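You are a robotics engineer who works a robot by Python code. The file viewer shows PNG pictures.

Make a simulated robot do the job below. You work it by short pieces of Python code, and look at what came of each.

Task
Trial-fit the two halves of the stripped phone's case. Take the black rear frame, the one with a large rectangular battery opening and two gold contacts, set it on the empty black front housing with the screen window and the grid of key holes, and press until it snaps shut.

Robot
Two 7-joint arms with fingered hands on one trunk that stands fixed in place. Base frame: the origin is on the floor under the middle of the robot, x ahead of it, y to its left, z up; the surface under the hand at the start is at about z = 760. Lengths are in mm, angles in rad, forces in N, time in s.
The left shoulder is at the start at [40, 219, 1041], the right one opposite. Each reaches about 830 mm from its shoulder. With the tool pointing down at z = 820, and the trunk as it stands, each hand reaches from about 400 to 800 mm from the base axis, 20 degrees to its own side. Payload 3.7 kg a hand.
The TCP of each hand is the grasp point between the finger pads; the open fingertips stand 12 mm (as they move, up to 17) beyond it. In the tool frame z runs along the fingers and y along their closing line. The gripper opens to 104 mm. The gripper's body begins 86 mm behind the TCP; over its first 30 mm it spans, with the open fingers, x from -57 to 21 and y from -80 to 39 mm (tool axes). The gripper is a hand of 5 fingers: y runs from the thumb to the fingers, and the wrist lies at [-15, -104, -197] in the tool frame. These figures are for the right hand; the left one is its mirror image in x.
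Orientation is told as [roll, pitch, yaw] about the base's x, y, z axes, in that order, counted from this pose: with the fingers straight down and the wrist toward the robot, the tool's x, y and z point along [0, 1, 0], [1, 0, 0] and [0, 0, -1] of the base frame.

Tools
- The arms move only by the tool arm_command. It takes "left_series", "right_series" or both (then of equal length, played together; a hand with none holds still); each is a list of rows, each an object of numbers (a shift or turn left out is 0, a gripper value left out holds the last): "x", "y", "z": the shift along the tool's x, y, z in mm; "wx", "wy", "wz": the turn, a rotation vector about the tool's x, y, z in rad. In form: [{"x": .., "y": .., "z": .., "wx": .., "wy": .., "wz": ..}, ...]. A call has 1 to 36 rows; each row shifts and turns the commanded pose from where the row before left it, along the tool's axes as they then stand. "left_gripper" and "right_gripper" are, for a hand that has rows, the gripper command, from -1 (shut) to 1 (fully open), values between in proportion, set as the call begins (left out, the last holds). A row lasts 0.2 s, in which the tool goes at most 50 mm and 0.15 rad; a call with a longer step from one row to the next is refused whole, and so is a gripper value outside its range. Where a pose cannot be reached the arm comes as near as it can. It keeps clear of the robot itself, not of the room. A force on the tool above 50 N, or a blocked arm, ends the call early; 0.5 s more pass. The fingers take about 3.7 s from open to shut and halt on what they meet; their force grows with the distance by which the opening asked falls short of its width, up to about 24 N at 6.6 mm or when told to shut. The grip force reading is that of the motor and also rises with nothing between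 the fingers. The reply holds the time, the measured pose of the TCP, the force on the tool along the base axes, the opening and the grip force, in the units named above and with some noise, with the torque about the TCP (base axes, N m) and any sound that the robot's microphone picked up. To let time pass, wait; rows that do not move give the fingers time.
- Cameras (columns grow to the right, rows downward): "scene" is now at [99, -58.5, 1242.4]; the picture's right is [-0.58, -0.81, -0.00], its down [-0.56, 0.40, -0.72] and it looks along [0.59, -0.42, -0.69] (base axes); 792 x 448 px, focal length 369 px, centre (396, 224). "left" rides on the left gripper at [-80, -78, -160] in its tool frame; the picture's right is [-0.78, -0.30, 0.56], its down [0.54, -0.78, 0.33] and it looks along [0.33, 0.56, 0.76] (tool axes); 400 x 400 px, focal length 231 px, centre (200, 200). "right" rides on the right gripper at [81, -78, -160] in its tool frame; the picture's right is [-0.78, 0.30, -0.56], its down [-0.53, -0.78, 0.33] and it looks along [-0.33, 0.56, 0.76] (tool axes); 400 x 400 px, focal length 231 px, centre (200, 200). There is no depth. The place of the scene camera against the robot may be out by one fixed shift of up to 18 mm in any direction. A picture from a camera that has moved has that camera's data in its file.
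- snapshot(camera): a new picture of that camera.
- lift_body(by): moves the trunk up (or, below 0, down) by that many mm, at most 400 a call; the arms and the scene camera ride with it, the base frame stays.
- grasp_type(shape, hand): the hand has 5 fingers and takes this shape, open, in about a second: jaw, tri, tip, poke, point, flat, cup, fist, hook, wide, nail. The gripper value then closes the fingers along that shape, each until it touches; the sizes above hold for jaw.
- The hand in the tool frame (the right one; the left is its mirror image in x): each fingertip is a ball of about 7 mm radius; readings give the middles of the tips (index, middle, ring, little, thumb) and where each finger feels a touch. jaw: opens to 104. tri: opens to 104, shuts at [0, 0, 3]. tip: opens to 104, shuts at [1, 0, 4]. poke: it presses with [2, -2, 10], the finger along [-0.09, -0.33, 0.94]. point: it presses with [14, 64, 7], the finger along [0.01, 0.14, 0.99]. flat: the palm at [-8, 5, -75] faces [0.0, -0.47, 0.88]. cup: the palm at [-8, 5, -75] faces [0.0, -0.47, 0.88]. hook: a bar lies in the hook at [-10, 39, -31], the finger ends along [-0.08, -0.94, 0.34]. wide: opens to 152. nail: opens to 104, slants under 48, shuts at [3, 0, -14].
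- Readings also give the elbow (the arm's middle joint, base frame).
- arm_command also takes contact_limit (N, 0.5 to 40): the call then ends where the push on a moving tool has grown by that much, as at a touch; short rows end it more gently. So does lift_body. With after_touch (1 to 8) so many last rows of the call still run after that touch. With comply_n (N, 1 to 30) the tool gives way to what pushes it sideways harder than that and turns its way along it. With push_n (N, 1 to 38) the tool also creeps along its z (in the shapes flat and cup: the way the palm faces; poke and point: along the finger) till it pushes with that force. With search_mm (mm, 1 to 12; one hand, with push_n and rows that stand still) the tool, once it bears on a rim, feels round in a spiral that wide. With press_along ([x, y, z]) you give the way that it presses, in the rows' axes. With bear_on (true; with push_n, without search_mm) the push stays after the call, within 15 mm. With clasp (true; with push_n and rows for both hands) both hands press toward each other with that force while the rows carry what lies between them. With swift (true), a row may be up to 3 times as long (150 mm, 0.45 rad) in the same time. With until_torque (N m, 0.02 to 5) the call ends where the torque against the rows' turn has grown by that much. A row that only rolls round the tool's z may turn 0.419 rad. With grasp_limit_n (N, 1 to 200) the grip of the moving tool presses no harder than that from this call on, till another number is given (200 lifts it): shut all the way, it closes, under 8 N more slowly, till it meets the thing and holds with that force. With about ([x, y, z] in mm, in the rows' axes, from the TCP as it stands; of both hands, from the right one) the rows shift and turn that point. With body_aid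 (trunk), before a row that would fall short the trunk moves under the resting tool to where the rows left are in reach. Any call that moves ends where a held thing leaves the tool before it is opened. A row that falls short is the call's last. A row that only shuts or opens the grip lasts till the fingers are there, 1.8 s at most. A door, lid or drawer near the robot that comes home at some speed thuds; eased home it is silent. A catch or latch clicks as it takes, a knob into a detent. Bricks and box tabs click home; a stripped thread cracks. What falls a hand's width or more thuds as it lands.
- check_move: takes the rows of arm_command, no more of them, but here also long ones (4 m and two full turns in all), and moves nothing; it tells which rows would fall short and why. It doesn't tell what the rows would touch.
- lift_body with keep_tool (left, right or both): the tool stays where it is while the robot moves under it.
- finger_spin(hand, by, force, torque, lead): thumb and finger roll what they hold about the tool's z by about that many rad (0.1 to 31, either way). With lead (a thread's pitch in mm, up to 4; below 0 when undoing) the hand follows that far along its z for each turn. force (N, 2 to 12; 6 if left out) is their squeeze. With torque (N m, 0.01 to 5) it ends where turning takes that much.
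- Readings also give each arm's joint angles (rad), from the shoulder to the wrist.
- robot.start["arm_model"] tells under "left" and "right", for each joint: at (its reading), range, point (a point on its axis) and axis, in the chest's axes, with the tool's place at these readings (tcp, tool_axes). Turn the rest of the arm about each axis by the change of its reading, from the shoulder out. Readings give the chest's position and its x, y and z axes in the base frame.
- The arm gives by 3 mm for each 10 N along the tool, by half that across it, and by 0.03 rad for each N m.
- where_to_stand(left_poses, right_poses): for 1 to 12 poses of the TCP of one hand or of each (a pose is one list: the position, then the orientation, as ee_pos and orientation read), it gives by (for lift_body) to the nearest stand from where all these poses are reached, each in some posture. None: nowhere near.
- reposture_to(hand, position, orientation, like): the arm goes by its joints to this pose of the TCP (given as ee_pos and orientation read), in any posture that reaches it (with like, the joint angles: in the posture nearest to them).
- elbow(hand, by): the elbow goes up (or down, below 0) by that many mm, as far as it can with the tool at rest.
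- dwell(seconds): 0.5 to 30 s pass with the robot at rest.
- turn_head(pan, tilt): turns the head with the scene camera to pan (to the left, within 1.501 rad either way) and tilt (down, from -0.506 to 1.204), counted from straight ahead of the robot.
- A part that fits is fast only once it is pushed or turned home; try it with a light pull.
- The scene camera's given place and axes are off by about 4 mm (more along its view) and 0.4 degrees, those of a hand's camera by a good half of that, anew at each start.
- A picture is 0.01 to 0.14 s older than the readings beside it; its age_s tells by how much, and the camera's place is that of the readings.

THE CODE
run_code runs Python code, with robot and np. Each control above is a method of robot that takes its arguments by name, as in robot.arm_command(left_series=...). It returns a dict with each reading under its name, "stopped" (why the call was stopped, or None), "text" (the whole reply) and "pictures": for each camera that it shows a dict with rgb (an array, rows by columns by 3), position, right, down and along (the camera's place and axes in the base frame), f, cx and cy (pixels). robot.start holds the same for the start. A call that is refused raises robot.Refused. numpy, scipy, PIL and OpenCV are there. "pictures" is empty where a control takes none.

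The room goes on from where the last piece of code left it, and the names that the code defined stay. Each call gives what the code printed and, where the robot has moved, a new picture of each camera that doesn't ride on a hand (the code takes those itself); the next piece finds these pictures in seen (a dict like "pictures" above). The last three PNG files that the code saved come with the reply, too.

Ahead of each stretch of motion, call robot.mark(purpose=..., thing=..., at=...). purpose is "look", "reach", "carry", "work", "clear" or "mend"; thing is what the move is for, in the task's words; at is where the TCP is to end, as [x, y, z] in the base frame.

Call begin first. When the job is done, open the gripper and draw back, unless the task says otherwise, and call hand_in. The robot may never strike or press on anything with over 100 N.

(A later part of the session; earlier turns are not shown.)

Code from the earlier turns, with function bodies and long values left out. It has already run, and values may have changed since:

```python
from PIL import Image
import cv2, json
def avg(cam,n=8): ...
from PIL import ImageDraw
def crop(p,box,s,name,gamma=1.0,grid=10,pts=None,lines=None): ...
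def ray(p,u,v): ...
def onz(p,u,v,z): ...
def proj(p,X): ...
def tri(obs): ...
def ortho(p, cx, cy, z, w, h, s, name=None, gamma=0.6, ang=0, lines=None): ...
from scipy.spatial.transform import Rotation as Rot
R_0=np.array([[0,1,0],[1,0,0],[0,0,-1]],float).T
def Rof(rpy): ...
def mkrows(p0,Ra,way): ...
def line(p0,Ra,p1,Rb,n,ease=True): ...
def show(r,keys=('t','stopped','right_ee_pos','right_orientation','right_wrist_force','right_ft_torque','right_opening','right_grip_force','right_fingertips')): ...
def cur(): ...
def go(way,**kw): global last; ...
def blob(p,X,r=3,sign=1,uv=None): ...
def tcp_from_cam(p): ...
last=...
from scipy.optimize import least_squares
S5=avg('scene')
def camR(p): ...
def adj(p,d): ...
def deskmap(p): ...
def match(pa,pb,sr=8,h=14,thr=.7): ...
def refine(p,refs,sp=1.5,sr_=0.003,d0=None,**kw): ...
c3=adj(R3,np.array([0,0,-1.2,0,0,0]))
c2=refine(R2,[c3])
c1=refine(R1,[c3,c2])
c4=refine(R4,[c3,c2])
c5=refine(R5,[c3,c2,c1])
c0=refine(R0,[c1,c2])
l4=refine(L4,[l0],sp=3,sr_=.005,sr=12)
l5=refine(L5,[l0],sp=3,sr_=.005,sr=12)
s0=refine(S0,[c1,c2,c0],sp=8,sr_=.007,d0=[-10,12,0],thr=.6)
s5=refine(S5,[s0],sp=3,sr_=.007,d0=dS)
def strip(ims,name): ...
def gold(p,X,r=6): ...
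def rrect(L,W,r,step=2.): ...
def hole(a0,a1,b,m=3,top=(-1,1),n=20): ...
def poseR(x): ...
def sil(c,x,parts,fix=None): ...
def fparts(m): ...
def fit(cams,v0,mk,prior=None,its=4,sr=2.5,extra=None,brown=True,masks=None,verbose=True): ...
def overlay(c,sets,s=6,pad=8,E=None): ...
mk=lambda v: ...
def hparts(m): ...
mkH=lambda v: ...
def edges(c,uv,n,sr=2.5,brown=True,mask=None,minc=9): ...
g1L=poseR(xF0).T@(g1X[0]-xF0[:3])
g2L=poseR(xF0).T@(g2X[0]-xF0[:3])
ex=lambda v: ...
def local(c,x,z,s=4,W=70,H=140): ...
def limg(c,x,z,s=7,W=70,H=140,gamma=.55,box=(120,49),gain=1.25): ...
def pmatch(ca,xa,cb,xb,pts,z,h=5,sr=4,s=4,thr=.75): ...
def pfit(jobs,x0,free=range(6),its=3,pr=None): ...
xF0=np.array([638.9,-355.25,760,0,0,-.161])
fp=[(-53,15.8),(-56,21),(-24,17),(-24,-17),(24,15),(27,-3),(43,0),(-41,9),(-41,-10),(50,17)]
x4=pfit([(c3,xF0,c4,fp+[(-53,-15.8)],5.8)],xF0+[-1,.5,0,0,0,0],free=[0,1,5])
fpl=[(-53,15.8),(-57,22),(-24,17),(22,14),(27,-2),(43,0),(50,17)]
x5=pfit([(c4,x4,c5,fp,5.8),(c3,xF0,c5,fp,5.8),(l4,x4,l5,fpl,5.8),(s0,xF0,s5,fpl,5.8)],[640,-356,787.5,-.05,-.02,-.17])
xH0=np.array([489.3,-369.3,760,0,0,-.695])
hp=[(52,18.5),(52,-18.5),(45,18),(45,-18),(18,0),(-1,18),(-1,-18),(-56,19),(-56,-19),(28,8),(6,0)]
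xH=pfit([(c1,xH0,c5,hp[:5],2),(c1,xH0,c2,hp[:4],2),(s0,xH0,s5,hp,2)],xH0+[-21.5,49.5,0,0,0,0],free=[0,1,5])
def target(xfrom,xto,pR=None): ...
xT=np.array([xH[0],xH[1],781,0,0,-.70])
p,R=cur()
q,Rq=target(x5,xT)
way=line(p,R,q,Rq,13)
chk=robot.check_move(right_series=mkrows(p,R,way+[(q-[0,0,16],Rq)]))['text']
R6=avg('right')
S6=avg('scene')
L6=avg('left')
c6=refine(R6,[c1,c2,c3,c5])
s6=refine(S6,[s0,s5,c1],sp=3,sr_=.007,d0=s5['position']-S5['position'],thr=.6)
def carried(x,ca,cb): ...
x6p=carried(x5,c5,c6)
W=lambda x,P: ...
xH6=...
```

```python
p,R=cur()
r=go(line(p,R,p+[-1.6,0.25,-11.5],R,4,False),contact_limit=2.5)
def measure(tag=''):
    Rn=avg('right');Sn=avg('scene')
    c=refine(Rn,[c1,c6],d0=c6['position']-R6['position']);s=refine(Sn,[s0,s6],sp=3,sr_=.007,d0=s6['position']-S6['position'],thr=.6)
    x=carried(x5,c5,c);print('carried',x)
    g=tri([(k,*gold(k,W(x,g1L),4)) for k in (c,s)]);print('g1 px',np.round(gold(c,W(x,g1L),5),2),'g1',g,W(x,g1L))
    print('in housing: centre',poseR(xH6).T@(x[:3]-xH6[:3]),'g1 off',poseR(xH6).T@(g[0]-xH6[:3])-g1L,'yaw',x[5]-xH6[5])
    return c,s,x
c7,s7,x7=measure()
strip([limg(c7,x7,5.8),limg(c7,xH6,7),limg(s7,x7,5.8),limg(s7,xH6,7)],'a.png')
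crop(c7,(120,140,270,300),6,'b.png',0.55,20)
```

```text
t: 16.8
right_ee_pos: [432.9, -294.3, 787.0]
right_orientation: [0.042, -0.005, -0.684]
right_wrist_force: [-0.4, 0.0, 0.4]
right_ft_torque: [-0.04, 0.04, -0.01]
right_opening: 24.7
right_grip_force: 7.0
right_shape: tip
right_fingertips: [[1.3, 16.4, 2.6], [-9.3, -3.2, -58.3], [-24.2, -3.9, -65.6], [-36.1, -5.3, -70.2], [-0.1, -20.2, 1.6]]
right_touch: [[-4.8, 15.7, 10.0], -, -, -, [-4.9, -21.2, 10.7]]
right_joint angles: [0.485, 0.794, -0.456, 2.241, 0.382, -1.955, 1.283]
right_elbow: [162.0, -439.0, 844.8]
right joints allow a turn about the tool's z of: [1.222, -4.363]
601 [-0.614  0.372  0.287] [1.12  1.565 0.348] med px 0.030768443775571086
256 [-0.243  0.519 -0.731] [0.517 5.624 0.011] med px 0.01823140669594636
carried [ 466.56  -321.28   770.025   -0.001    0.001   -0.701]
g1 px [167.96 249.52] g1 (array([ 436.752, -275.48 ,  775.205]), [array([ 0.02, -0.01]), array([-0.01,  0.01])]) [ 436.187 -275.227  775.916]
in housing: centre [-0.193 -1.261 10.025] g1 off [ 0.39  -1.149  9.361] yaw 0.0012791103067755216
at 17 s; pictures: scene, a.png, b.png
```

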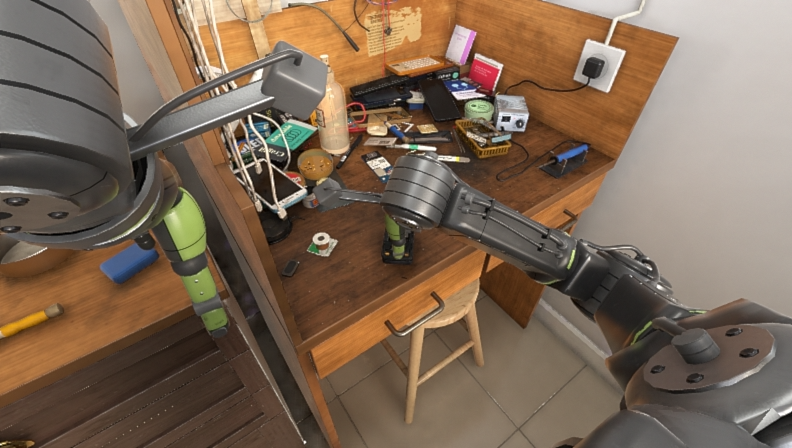

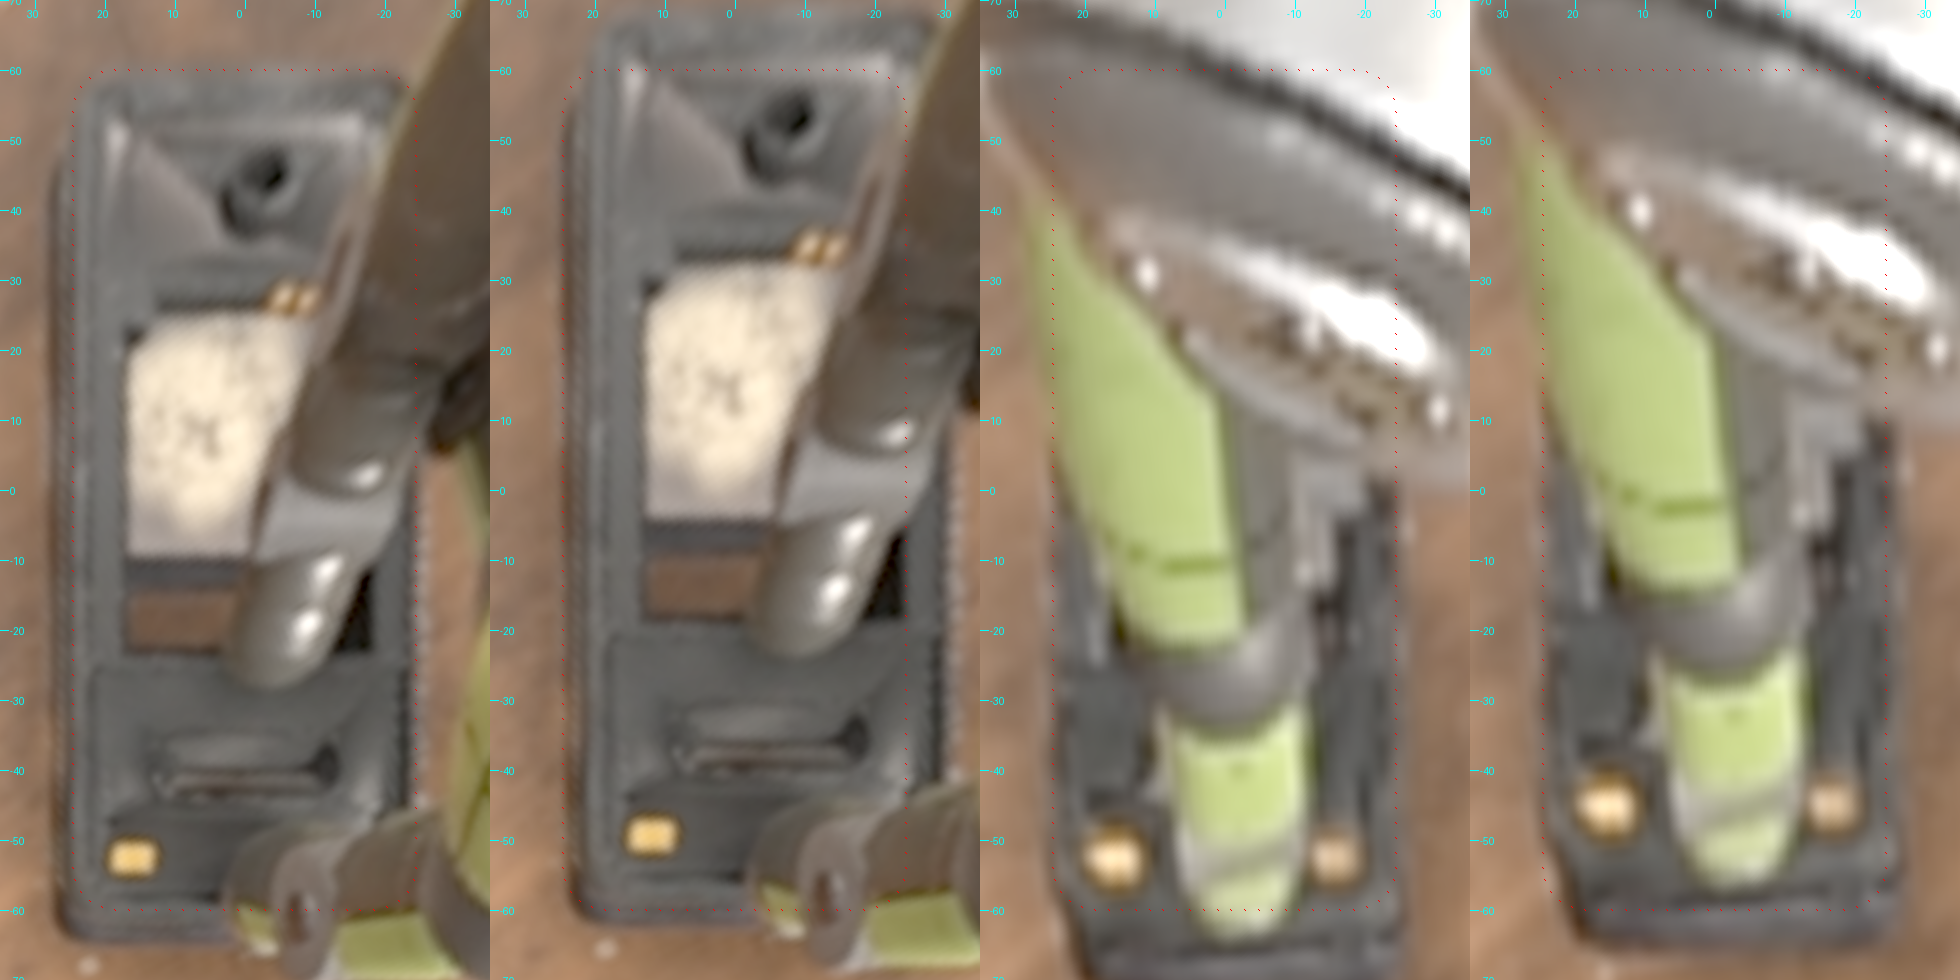

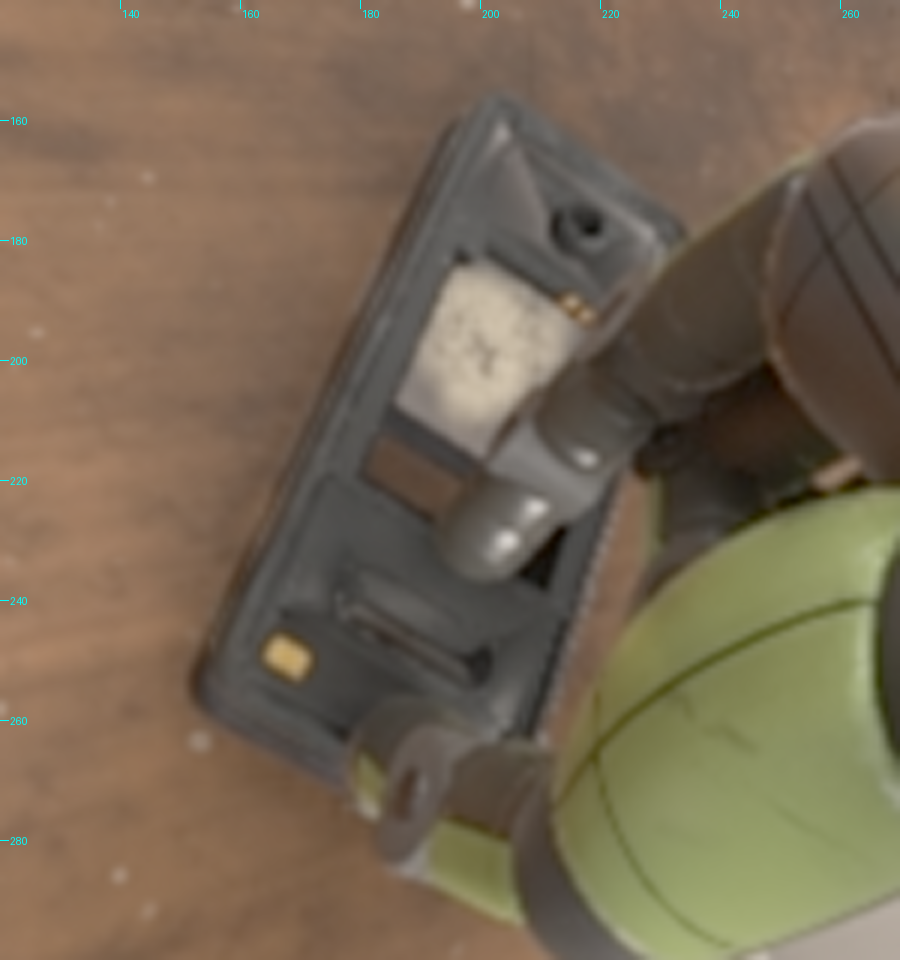

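```python
p,R=cur();RH=poseR(xH6)
d=RH@[-0.1,1.25,0]
way=[(p+d*.8-[0,0,.3],R),(p+d-[0,0,.7],R)]+[(p+d-[0,0,.7+.7*k],R) for k in range(1,11)]
r=go(way,contact_limit=3)
c8,s8,x8=measure()
strip([limg(c8,x8,5.8),limg(c8,xH6,7),limg(s8,x8,5.8),limg(s8,xH6,7)],'a.png')
crop(c8,(120,140,270,300),6,'b.png',0.55,20)
```

```text
t: 18.5
right_ee_pos: [434.4, -295.3, 786.0]
right_orientation: [0.045, -0.003, -0.681]
right_wrist_force: [0.1, 0.4, 0.0]
right_ft_torque: [0.04, 0.02, -0.03]
right_opening: 24.7
right_grip_force: 6.9
right_shape: tip
right_fingertips: [[1.0, 14.9, 3.3], [-9.3, -3.2, -58.3], [-24.2, -3.9, -65.6], [-36.1, -5.3, -70.2], [0.5, -19.5, 1.8]]
right_touch: [[-3.8, 14.8, 10.4], -, -, -, [-4.9, -21.8, 11.2]]
right_joint angles: [0.485, 0.791, -0.459, 2.236, 0.377, -1.953, 1.281]
right_elbow: [161.6, -436.3, 846.3]
right joints allow a turn about the tool's z of: [1.222, -4.363]
heard: snap
stopped in row 6 (right hand): the force on the tool changed by as much as was asked; the commanded pose now lies on the row's line, as far along as the tool got
608 [-1.923  0.437  0.492] [1.122 0.709 1.361] med px 0.029881003815397378
266 [-0.075  0.485 -0.348] [0.656 6.241 0.16 ] med px 0.02295450330259996
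carried [ 467.65  -320.708  768.625   -0.002    0.002   -0.7  ]
g1 px [167.37 249.81] g1 (array([ 437.604, -273.872,  774.844]), [array([ 0.04, -0.01]), array([-0.01,  0.01])]) [ 437.244 -274.677  774.525]
in housing: centre [ 0.27  -0.12   8.625] g1 off [0.002 0.628 9.   ] yaw 0.0020652194685539804
at 19 s; pictures: scene, a.png, b.png
```

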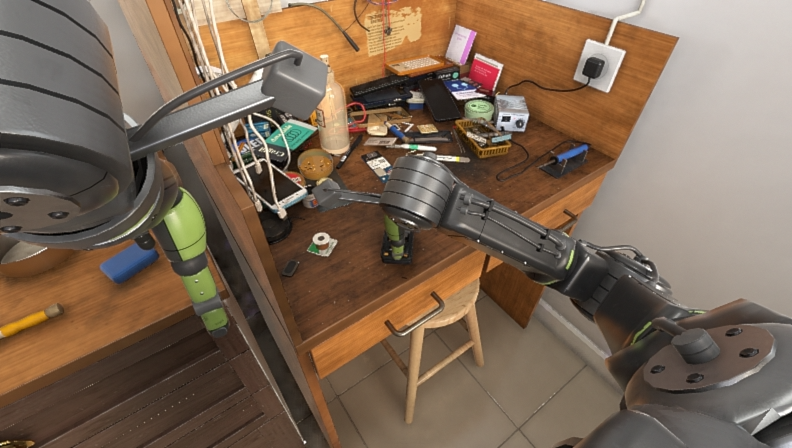

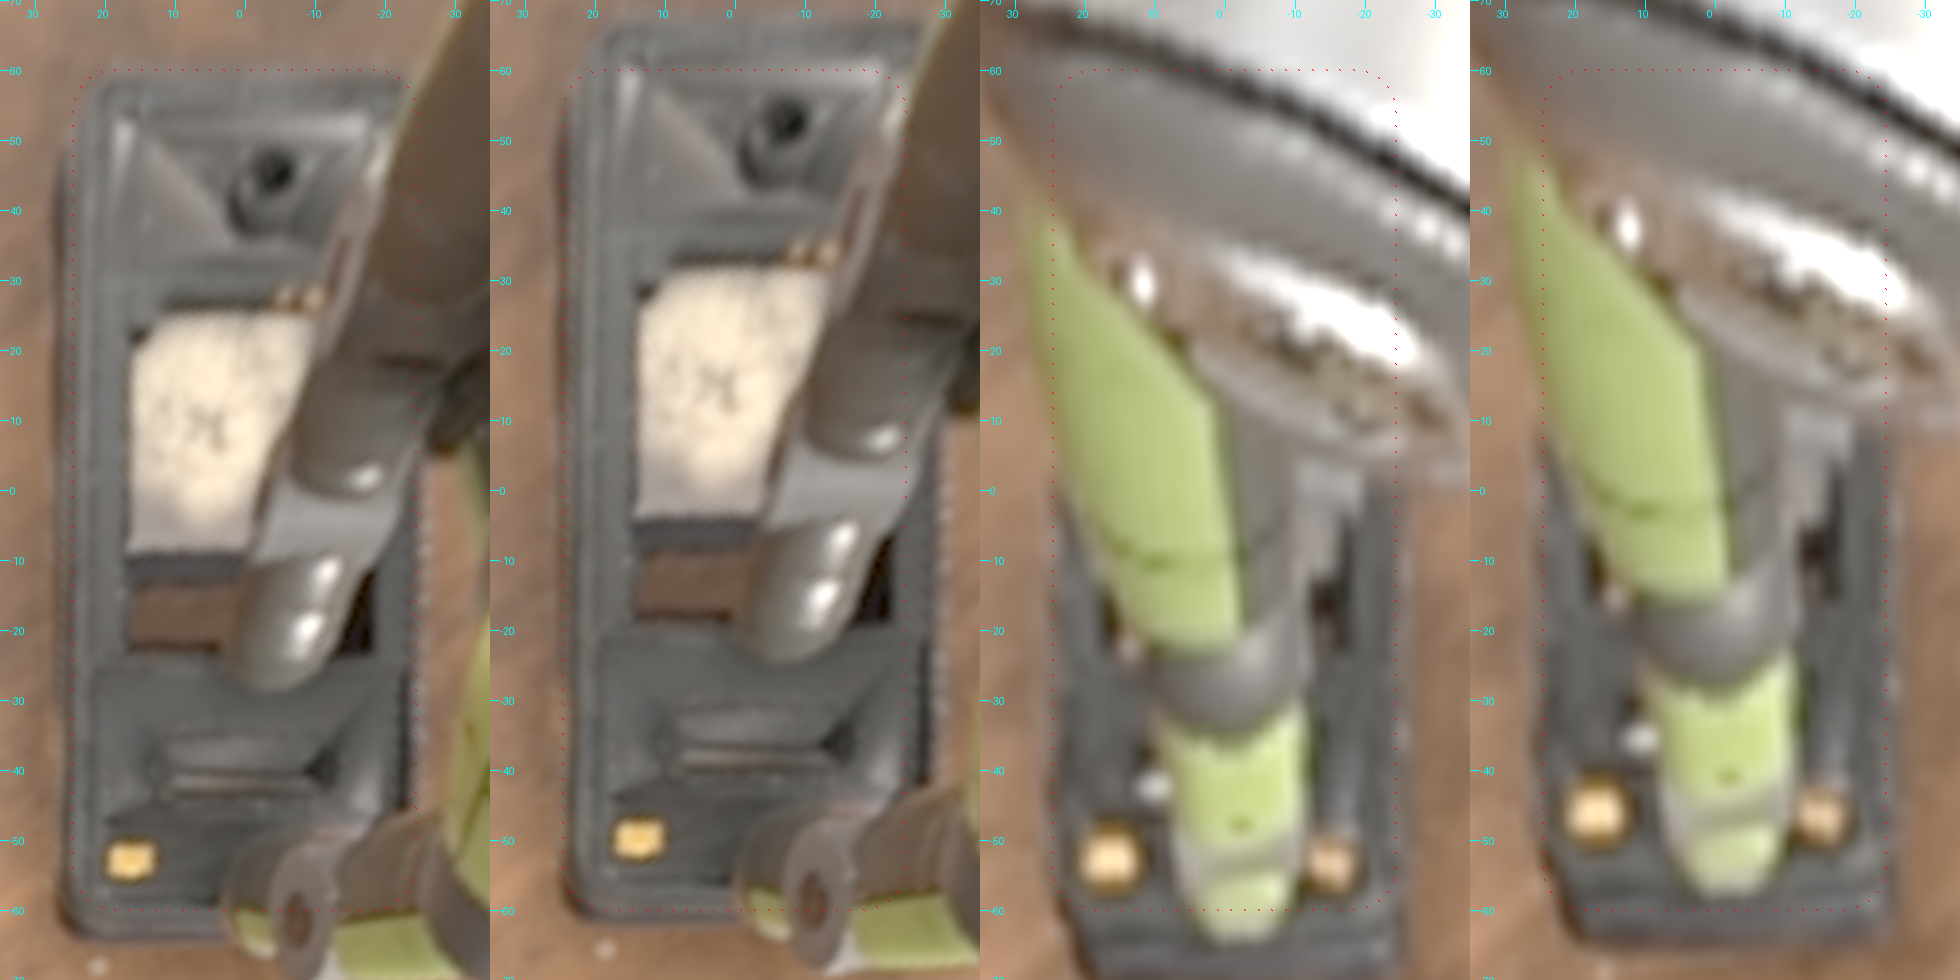

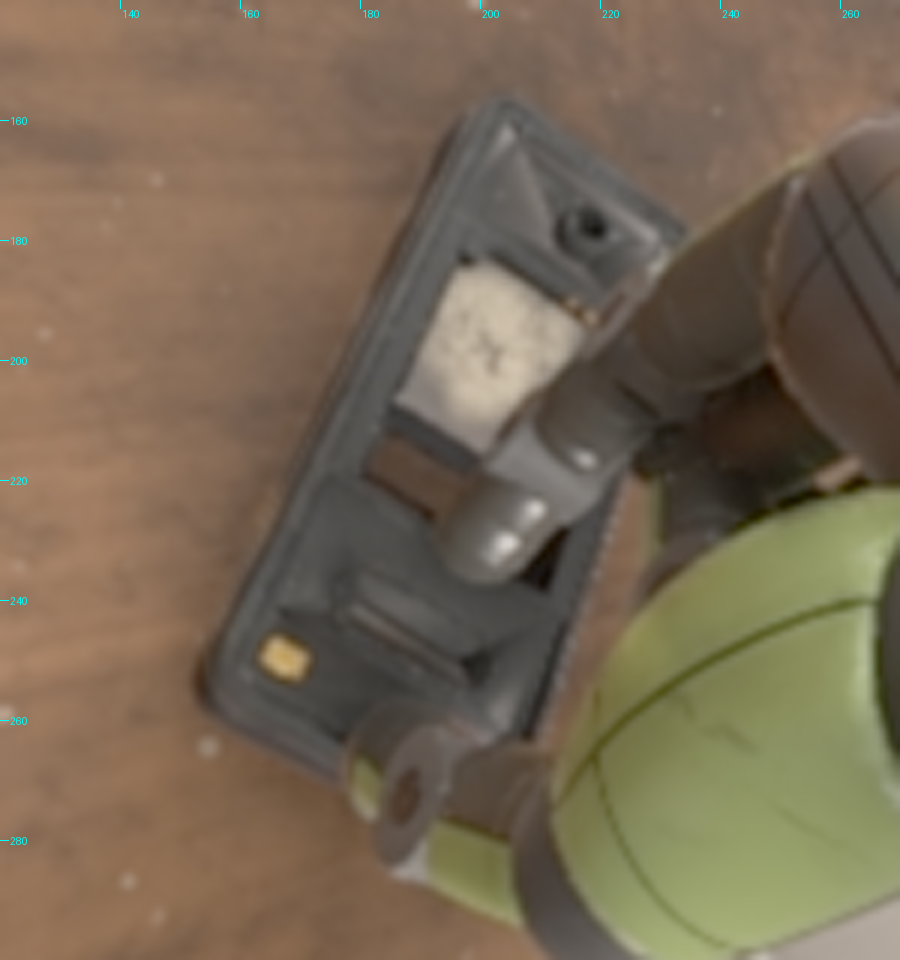

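```python
fp2=[(-53,15.8),(-24,-17),(43,0),(-41,9),(-41,-10),(50,15),(27,-6),(52,-12)]
x8f=pfit([(c7,x7,c8,fp2,5.8),(s7,x7,s8,[(-53,17),(-53,-19)],5.8)],x8,pr=np.array([2,2,2,.03,.03,.03]))
for nm,c in (('c6',c6),('c7',c7),('c8',c8)):
    M=pmatch(c1,xH0,c,xH6,[(18,0),(12,2),(24,2)],1.5)+pmatch(c7,xH6,c,xH6,[(-60,24)],1.5,h=3)
    print(nm,[np.round(poseR(xH6).T@(onz(c,*uv,761.5)-xH6[:3])-P,2) for _,P,uv,q in M])
strip([limg(c7,xH6,1),limg(c8,xH6,1),limg(s7,xH6,1),limg(s8,xH6,1)],'a.png')
ims=[]
for s in (s5,s7,s8):
    crop(s,(374,232,422,272),12,'/tmp/_o.bmp',.5);ims.append(Image.open('/tmp/_o.bmp').copy())
strip(ims,'b.png')
```

```text
x [ 467.105 -320.358  769.326   -0.003   -0.003   -0.709] sd [0.127 0.27  0.362 0.011 0.004 0.002]
   [((-53, 15), 0.98, 0.1), ((-24, -17), 0.98, 0.21), ((43, 0), 0.93, 0.15), ((-41, 9), 0.85, 0.32), ((-41, -10), 0.95, 0.19), ((50, 15), 0.98, 0.2), ((27, -6), 0.93, 0.12), ((52, -12), 0.98, 0.37), ((-53, 17), 0.97, 0.11), ((-53, -19), 0.96, 0.18)]
c6 [array([-0.1 ,  0.21,  0.  ]), array([-0.08,  0.21,  0.  ]), array([-0.05,  0.28,  0.  ]), array([0.27, 1.91, 0.  ])]
c7 [array([-0.07, -1.25,  0.  ]), array([-0.06, -1.26,  0.  ]), array([-0.07, -1.21,  0.  ]), array([ 0., -0.,  0.])]
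c8 [array([ 0.42, -0.55,  0.  ]), array([ 0.43, -0.55,  0.  ]), array([ 0.44, -0.51,  0.  ]), array([0.1 , 0.66, 0.  ])]
at 19 s; pictures: a.png, b.png
```

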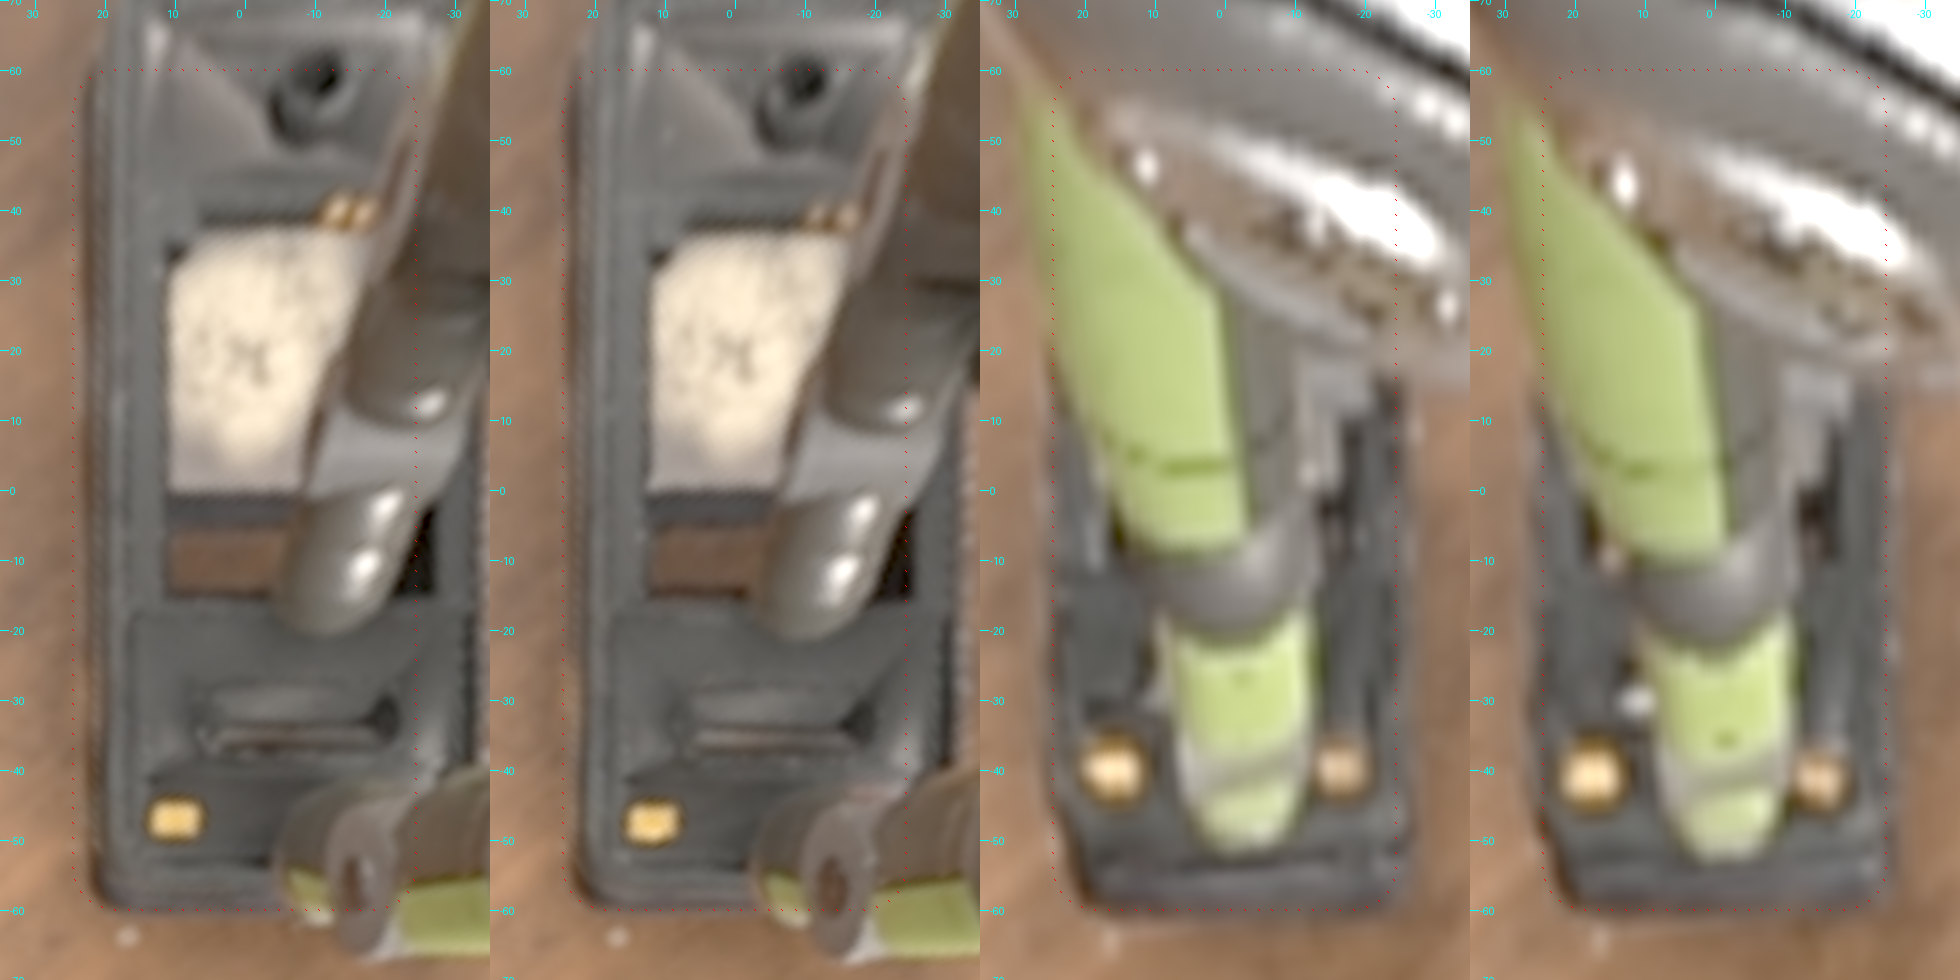

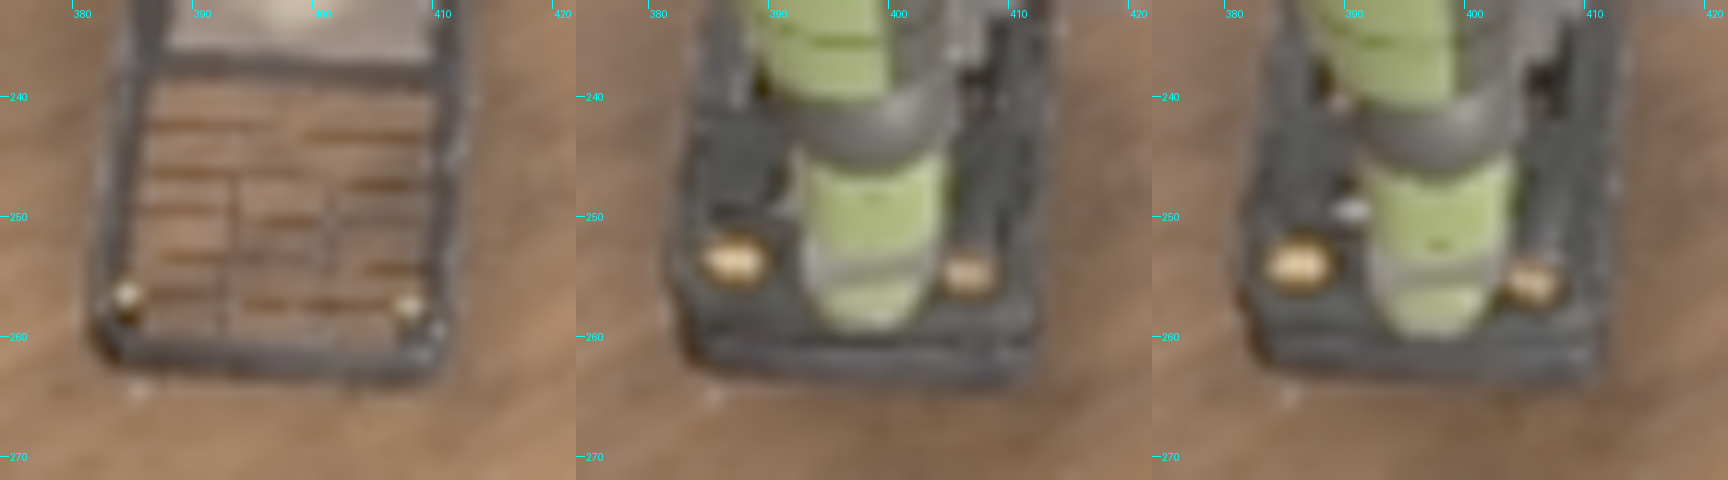

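```python
p,R=cur()
robot.mark(purpose='work',thing='black rear frame',at=[float(round(v,1)) for v in p-[0,0,1.5]])
last=robot.arm_command(right_series=[{}]*5,push_n=14);show(last)
c9,s9,x9=measure()
x9f=pfit([(c7,x7,c9,fp2,5.8),(s7,x7,s9,[(-53,17),(-53,-19)],5.8)],x8f,pr=np.array([2,2,2,.03,.03,.03]))
def hshift(c):
    M=pmatch(c1,xH0,c,xH6,[(18,0),(12,2),(24,2)],1.5,sr=9)+pmatch(c7,xH6,c,xH6,[(-60,24)],1.5,h=3,sr=6)
    print([np.round(poseR(xH6).T@(onz(c,*uv,761.5)-xH6[:3])-P,2) for _,P,uv,q in M])
hshift(c9)
strip([limg(c8,xH6,14),limg(c9,xH6,14),limg(s8,xH6,14),limg(s9,xH6,14)],'a.png')
```

```text
t: 19.8
right_ee_pos: [435.4, -294.9, 785.9]
right_orientation: [0.058, -0.008, -0.686]
right_wrist_force: [-0.9, 0.2, 15.0]
right_mean force: [-0.61, -0.65, 11.13]
right_ft_torque: [-0.03, 0.05, 0.0]
right_opening: 25.4
right_grip_force: 7.1
right_shape: tip
right_fingertips: [[1.0, 14.9, 3.3], [-9.3, -3.2, -58.3], [-24.2, -3.9, -65.6], [-36.1, -5.3, -70.2], [0.7, -20.6, 2.0]]
right_touch: [[-1.8, 14.3, 9.3], -, -, -, [-2.7, -21.4, 10.2]]
right_joint angles: [0.471, 0.792, -0.452, 2.234, 0.37, -1.93, 1.286]
right_elbow: [160.9, -438.0, 848.2]
right joints allow a turn about the tool's z of: [0.175, -4.363]
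605 [-1.758  0.835  0.641] [ 1.154 -0.92   0.591] med px 0.03249255900283288
250 [ 0.605  0.138 -0.216] [ 1.219  7.178 -0.103] med px 0.03303783237615221
carried [ 468.669 -320.517  767.758    0.013   -0.004   -0.702]
g1 px [167.91 250.28] g1 (array([ 438.184, -273.984,  774.024]), [array([ 0.08, -0.02]), array([-0.03,  0.03])]) [ 438.298 -274.452  773.574]
in housing: centre [0.925 0.683 7.758] g1 off [0.517 0.918 8.179] yaw -0.0004916091976020498
x [ 467.849 -320.129  768.624    0.012   -0.006   -0.705] sd [0.137 0.31  0.398 0.011 0.004 0.002]
   [((-53, 15), 0.98, 0.12), ((-24, -17), 0.98, 0.35), ((43, 0), 0.96, 0.33), ((-41, 9), 0.81, 0.4), ((-41, -10), 0.95, 0.27), ((50, 15), 0.97, 0.15), ((27, -6), 0.9, 0.15), ((52, -12), 0.97, 0.36), ((-53, 17), 0.98, 0.2), ((-53, -19), 0.92, 0.2)]
[array([0.31, 0.52, 0.  ]), array([0.33, 0.5 , 0.  ]), array([0.31, 0.56, 0.  ]), array([0.15, 1.62, 0.  ])]
at 20 s; pictures: scene, a.png
```

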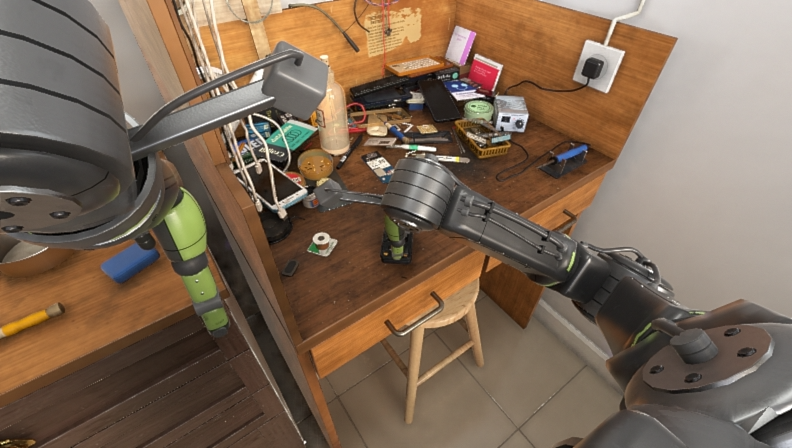

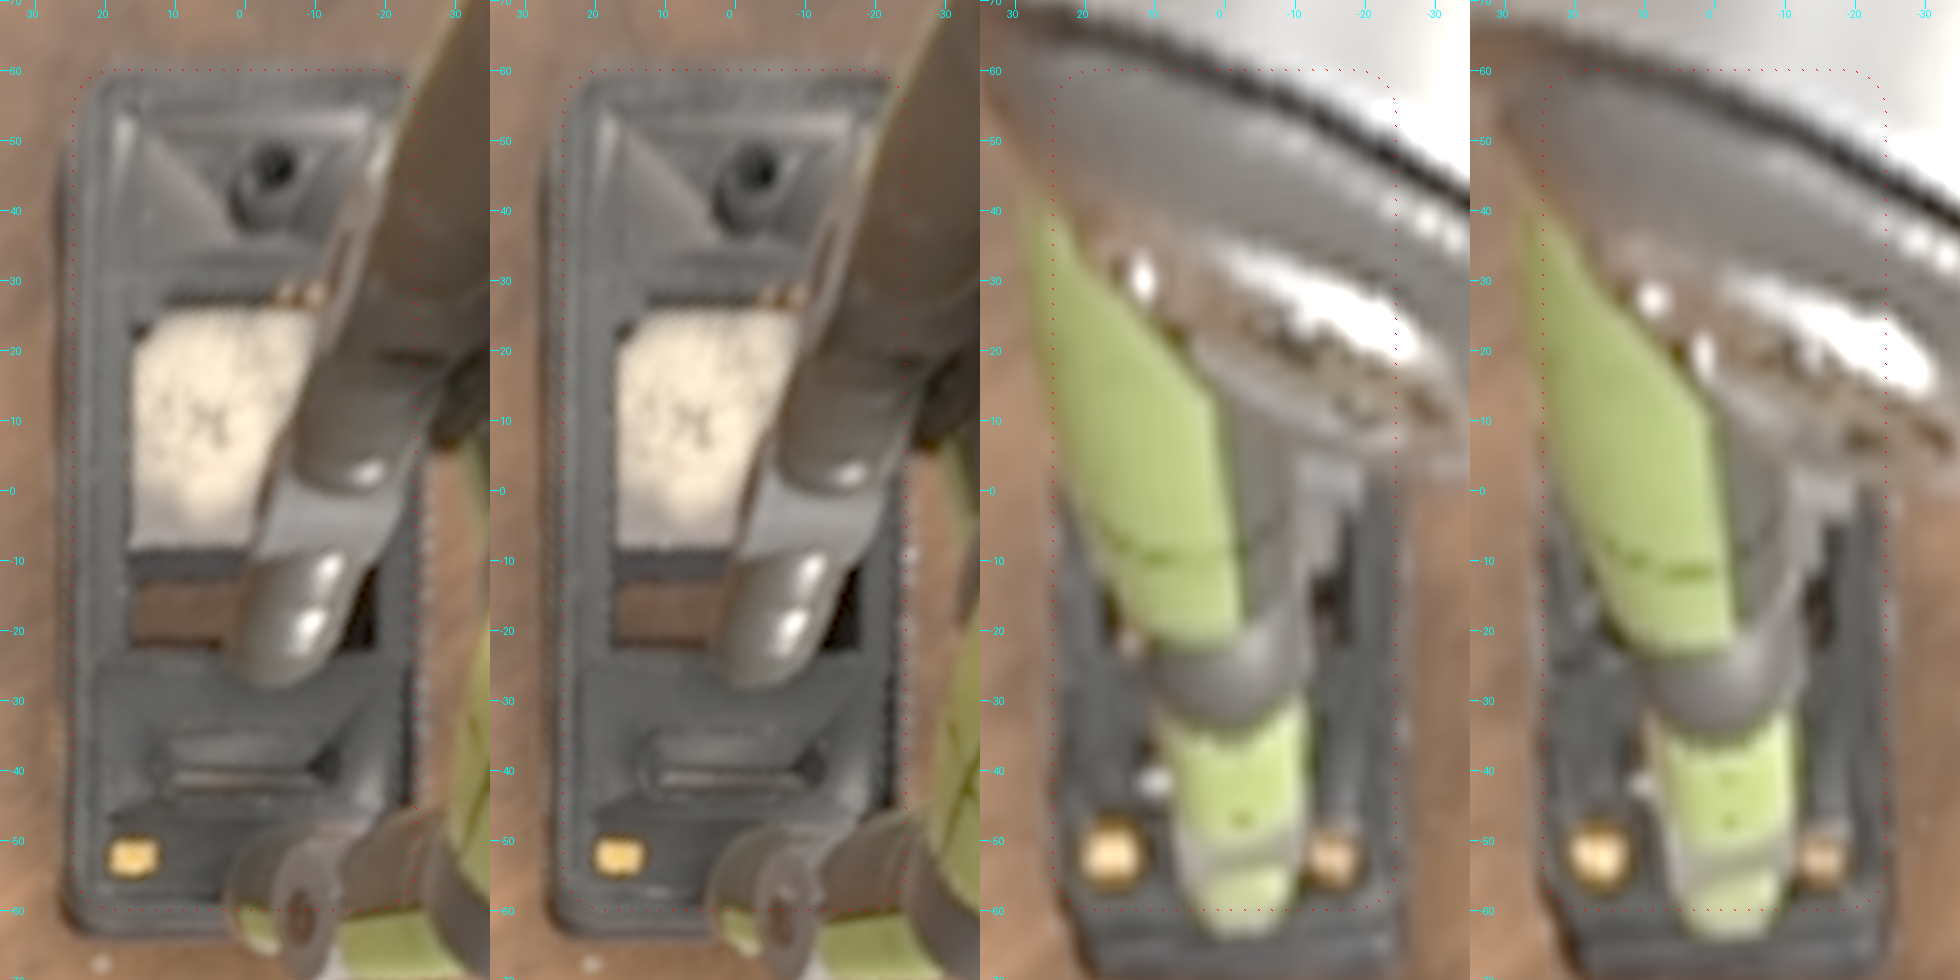

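```python
p,R=cur()
robot.mark(purpose='work',thing='black rear frame',at=[float(round(v,1)) for v in p+[0,0,6]])
r=go([(p+[0,0,h],R) for h in (2,4,6,8,9.5)])
c10,s10,x10=measure()
x10f=pfit([(c7,x7,c10,fp2,5.8),(s7,x7,s10,[(-53,17),(-53,-19)],5.8)],x10,pr=np.array([2,2,2,.05,.05,.03]))
hshift(c10)
strip([limg(c9,x9f,5.8),limg(c10,x10f,5.8),limg(s9,xH6,7),limg(s10,xH6,7)],'a.png')
ims=[]
for s in (s9,s10):
    crop(s,(374,232,422,272),12,'/tmp/_o.bmp',.5);ims.append(Image.open('/tmp/_o.bmp').copy())
strip(ims,'b.png')
```

```text
t: 21.0
right_ee_pos: [435.0, -294.5, 787.3]
right_orientation: [0.05, 0.0, -0.684]
right_wrist_force: [0.3, -0.7, -0.3]
right_ft_torque: [0.02, 0.01, 0.0]
right_opening: 24.7
right_grip_force: 7.2
right_shape: tip
right_fingertips: [[1.0, 14.9, 3.3], [-9.3, -3.2, -58.3], [-24.2, -3.9, -65.6], [-36.1, -5.3, -70.2], [0.8, -20.0, 2.4]]
right_touch: [[-3.8, 15.7, 10.4], -, -, -, [-5.0, -20.7, 9.9]]
right_joint angles: [0.483, 0.787, -0.452, 2.238, 0.379, -1.953, 1.281]
right_elbow: [162.9, -436.9, 845.9]
right joints allow a turn about the tool's z of: [1.222, -4.363]
606 [-1.477 -0.818  0.005] [ 0.704  0.597 -1.628] med px 0.03032400412280367
243 [-0.43   0.434 -0.618] [0.8   5.549 0.125] med px 0.01980598241092935
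carried [ 467.684 -319.623  769.378    0.005    0.004   -0.701]
g1 px [167.68 250.15] g1 (array([ 437.347, -272.927,  775.72 ]), [array([-0.1 ,  0.03]), array([ 0.04, -0.03])]) [ 437.305 -273.604  775.514]
in housing: centre [-0.405  0.731  9.378] g1 off [-0.804  1.184  9.875] yaw 0.0012001325296269183
x [ 467.082 -319.357  769.788   -0.011    0.004   -0.703] sd [0.136 0.329 0.425 0.01  0.004 0.002]
   [((-53, 15), 0.99, 0.06), ((-24, -17), 0.98, 0.07), ((43, 0), 0.94, 0.11), ((-41, 9), 0.8, 1.48), ((-41, -10), 0.95, 0.41), ((50, 15), 0.98, 0.23), ((27, -6), 0.84, 0.39), ((52, -12), 0.99, 0.11), ((-53, 17), 0.97, 0.34), ((-53, -19), 0.96, 0.23)]
[array([0.  , 0.03, 0.  ]), array([-0.01,  0.01,  0.  ]), array([-0.03,  0.1 ,  0.  ]), array([-0.21,  1.18,  0.  ])]
at 21 s; pictures: scene, a.png, b.png
```

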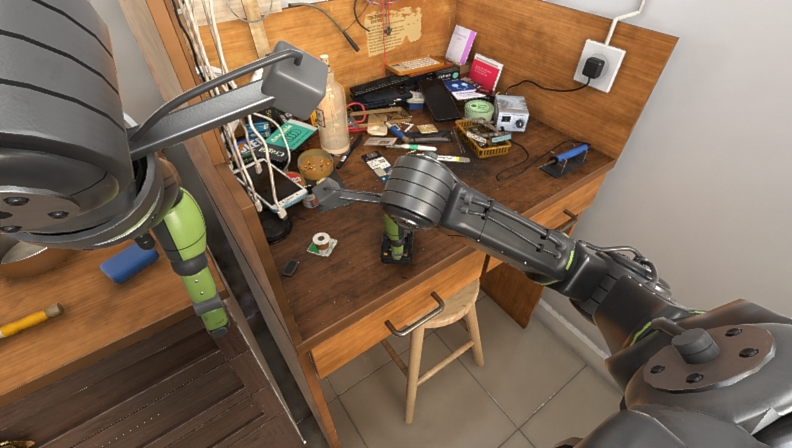

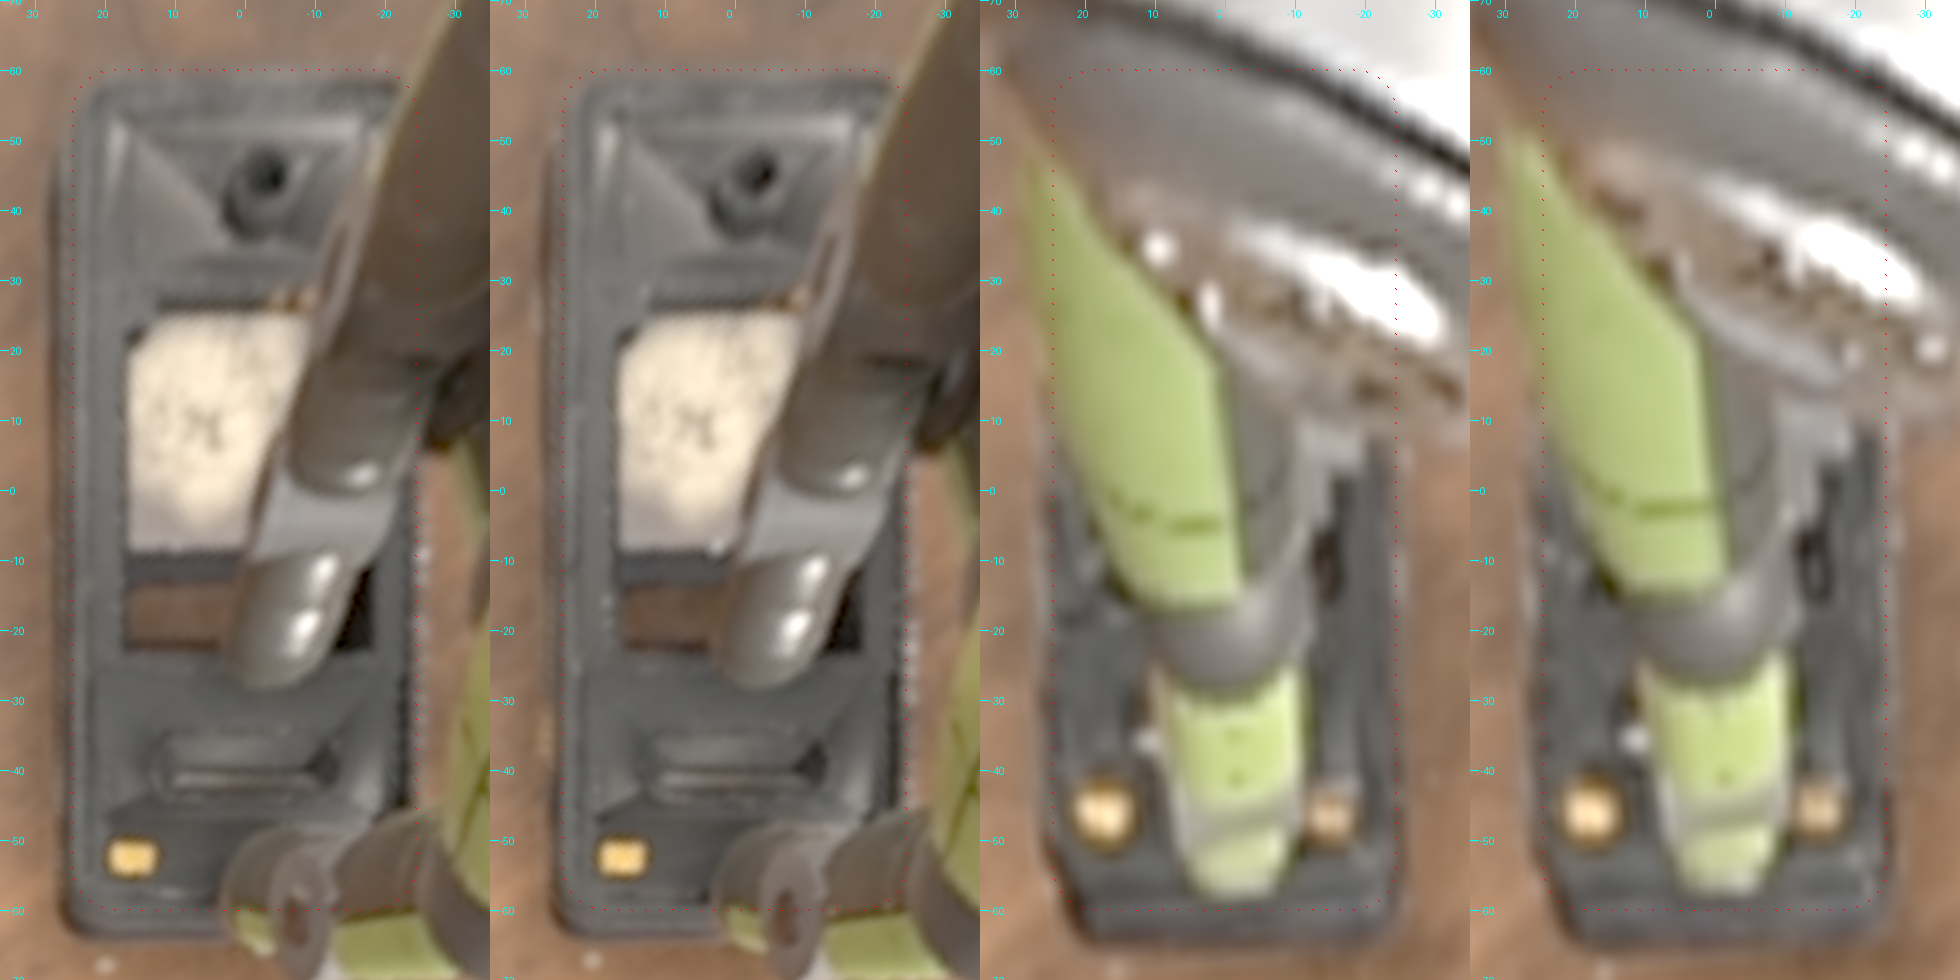

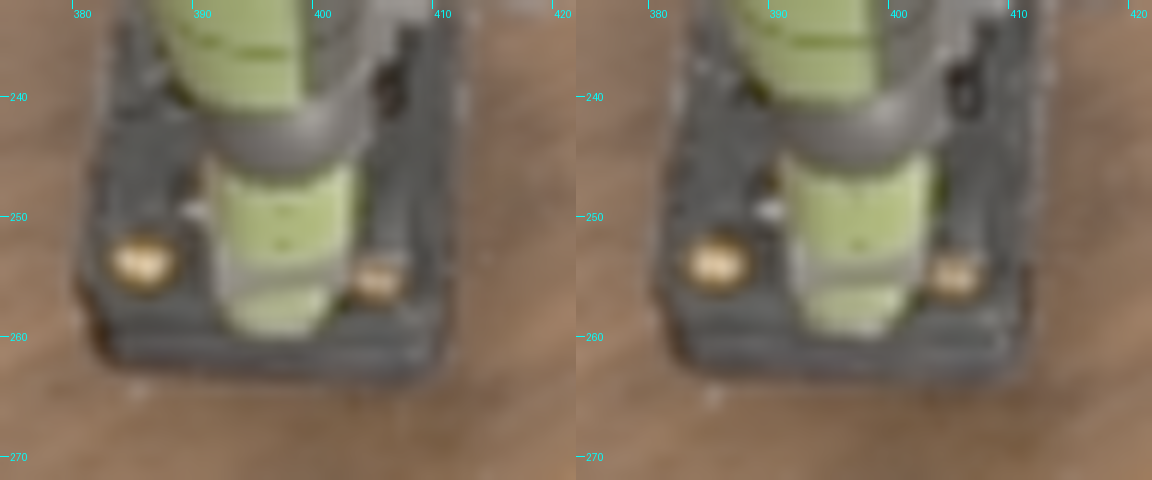

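```python
p,R=cur()
r=go([(p+[0,0,h],R) for h in (2,4,6)])
c11,s11,x11=measure()
x11f=pfit([(c7,x7,c11,fp2,5.8),(s7,x7,s11,[(-53,17),(-53,-19)],5.8)],x11,pr=np.array([2,2,2,.05,.05,.03]))
hshift(c11)
strip([limg(c9,x9f,5.8),limg(c11,x11f,5.8),limg(s9,xH6,7),limg(s11,xH6,7)],'a.png')
ims=[]
for s in (s9,s11):
    crop(s,(374,232,422,272),12,'/tmp/_o.bmp',.5);ims.append(Image.open('/tmp/_o.bmp').copy())
strip(ims,'b.png')
```

```text
t: 21.9
right_ee_pos: [434.6, -293.1, 793.9]
right_orientation: [0.05, 0.001, -0.685]
right_wrist_force: [0.2, 0.4, 0.1]
right_ft_torque: [0.02, 0.03, 0.0]
right_opening: 24.7
right_grip_force: 7.4
right_shape: tip
right_fingertips: [[1.0, 14.9, 3.3], [-9.3, -3.2, -58.3], [-24.2, -3.9, -65.6], [-36.1, -5.3, -70.2], [0.8, -20.0, 2.4]]
right_touch: [[-5.1, 15.0, 9.9], -, -, -, [-5.4, -22.5, 11.6]]
right_joint angles: [0.501, 0.784, -0.445, 2.238, 0.391, -1.969, 1.274]
right_elbow: [168.4, -435.9, 848.5]
right joints allow a turn about the tool's z of: [1.222, -4.363]
596 [-1.042 -0.413  1.067] [ 1.554  0.307 -0.484] med px 0.028984441747738288
279 [-0.39   0.362 -0.475] [0.852 5.719 0.299] med px 0.021787113677646634
carried [ 468.845 -319.984  775.75     0.005    0.005   -0.701]
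g1 px [167.14 250.25] g1 (array([ 438.609, -273.407,  781.297]), [array([ 0.12, -0.03]), array([-0.05,  0.04])]) [ 438.461 -273.973  781.917]
in housing: centre [ 0.715  1.205 15.75 ] g1 off [ 0.469  1.633 15.452] yaw 0.0013039229882969572
x [ 468.201 -319.918  775.952   -0.043    0.004   -0.703] sd [0.135 0.321 0.405 0.012 0.004 0.002]
   [((-53, 15), 0.98, 0.2), ((-24, -17), 0.97, 0.06), ((43, 0), 0.97, 0.09), ((-41, 9), 0.82, 0.56), ((-41, -10), 0.95, 0.41), ((50, 15), 0.95, 0.24), ((27, -6), 0.92, 0.26), ((52, -12), 0.98, 0.17), ((-53, 17), 0.96, 0.2), ((-53, -19), 0.93, 0.25)]
[array([ 5.61, -2.21,  0.  ]), array([ 5.41, -2.18,  0.  ]), array([ 5.7 , -2.07,  0.  ]), array([ 2.61, -0.86,  0.  ])]
at 22 s; pictures: scene, a.png, b.png
```

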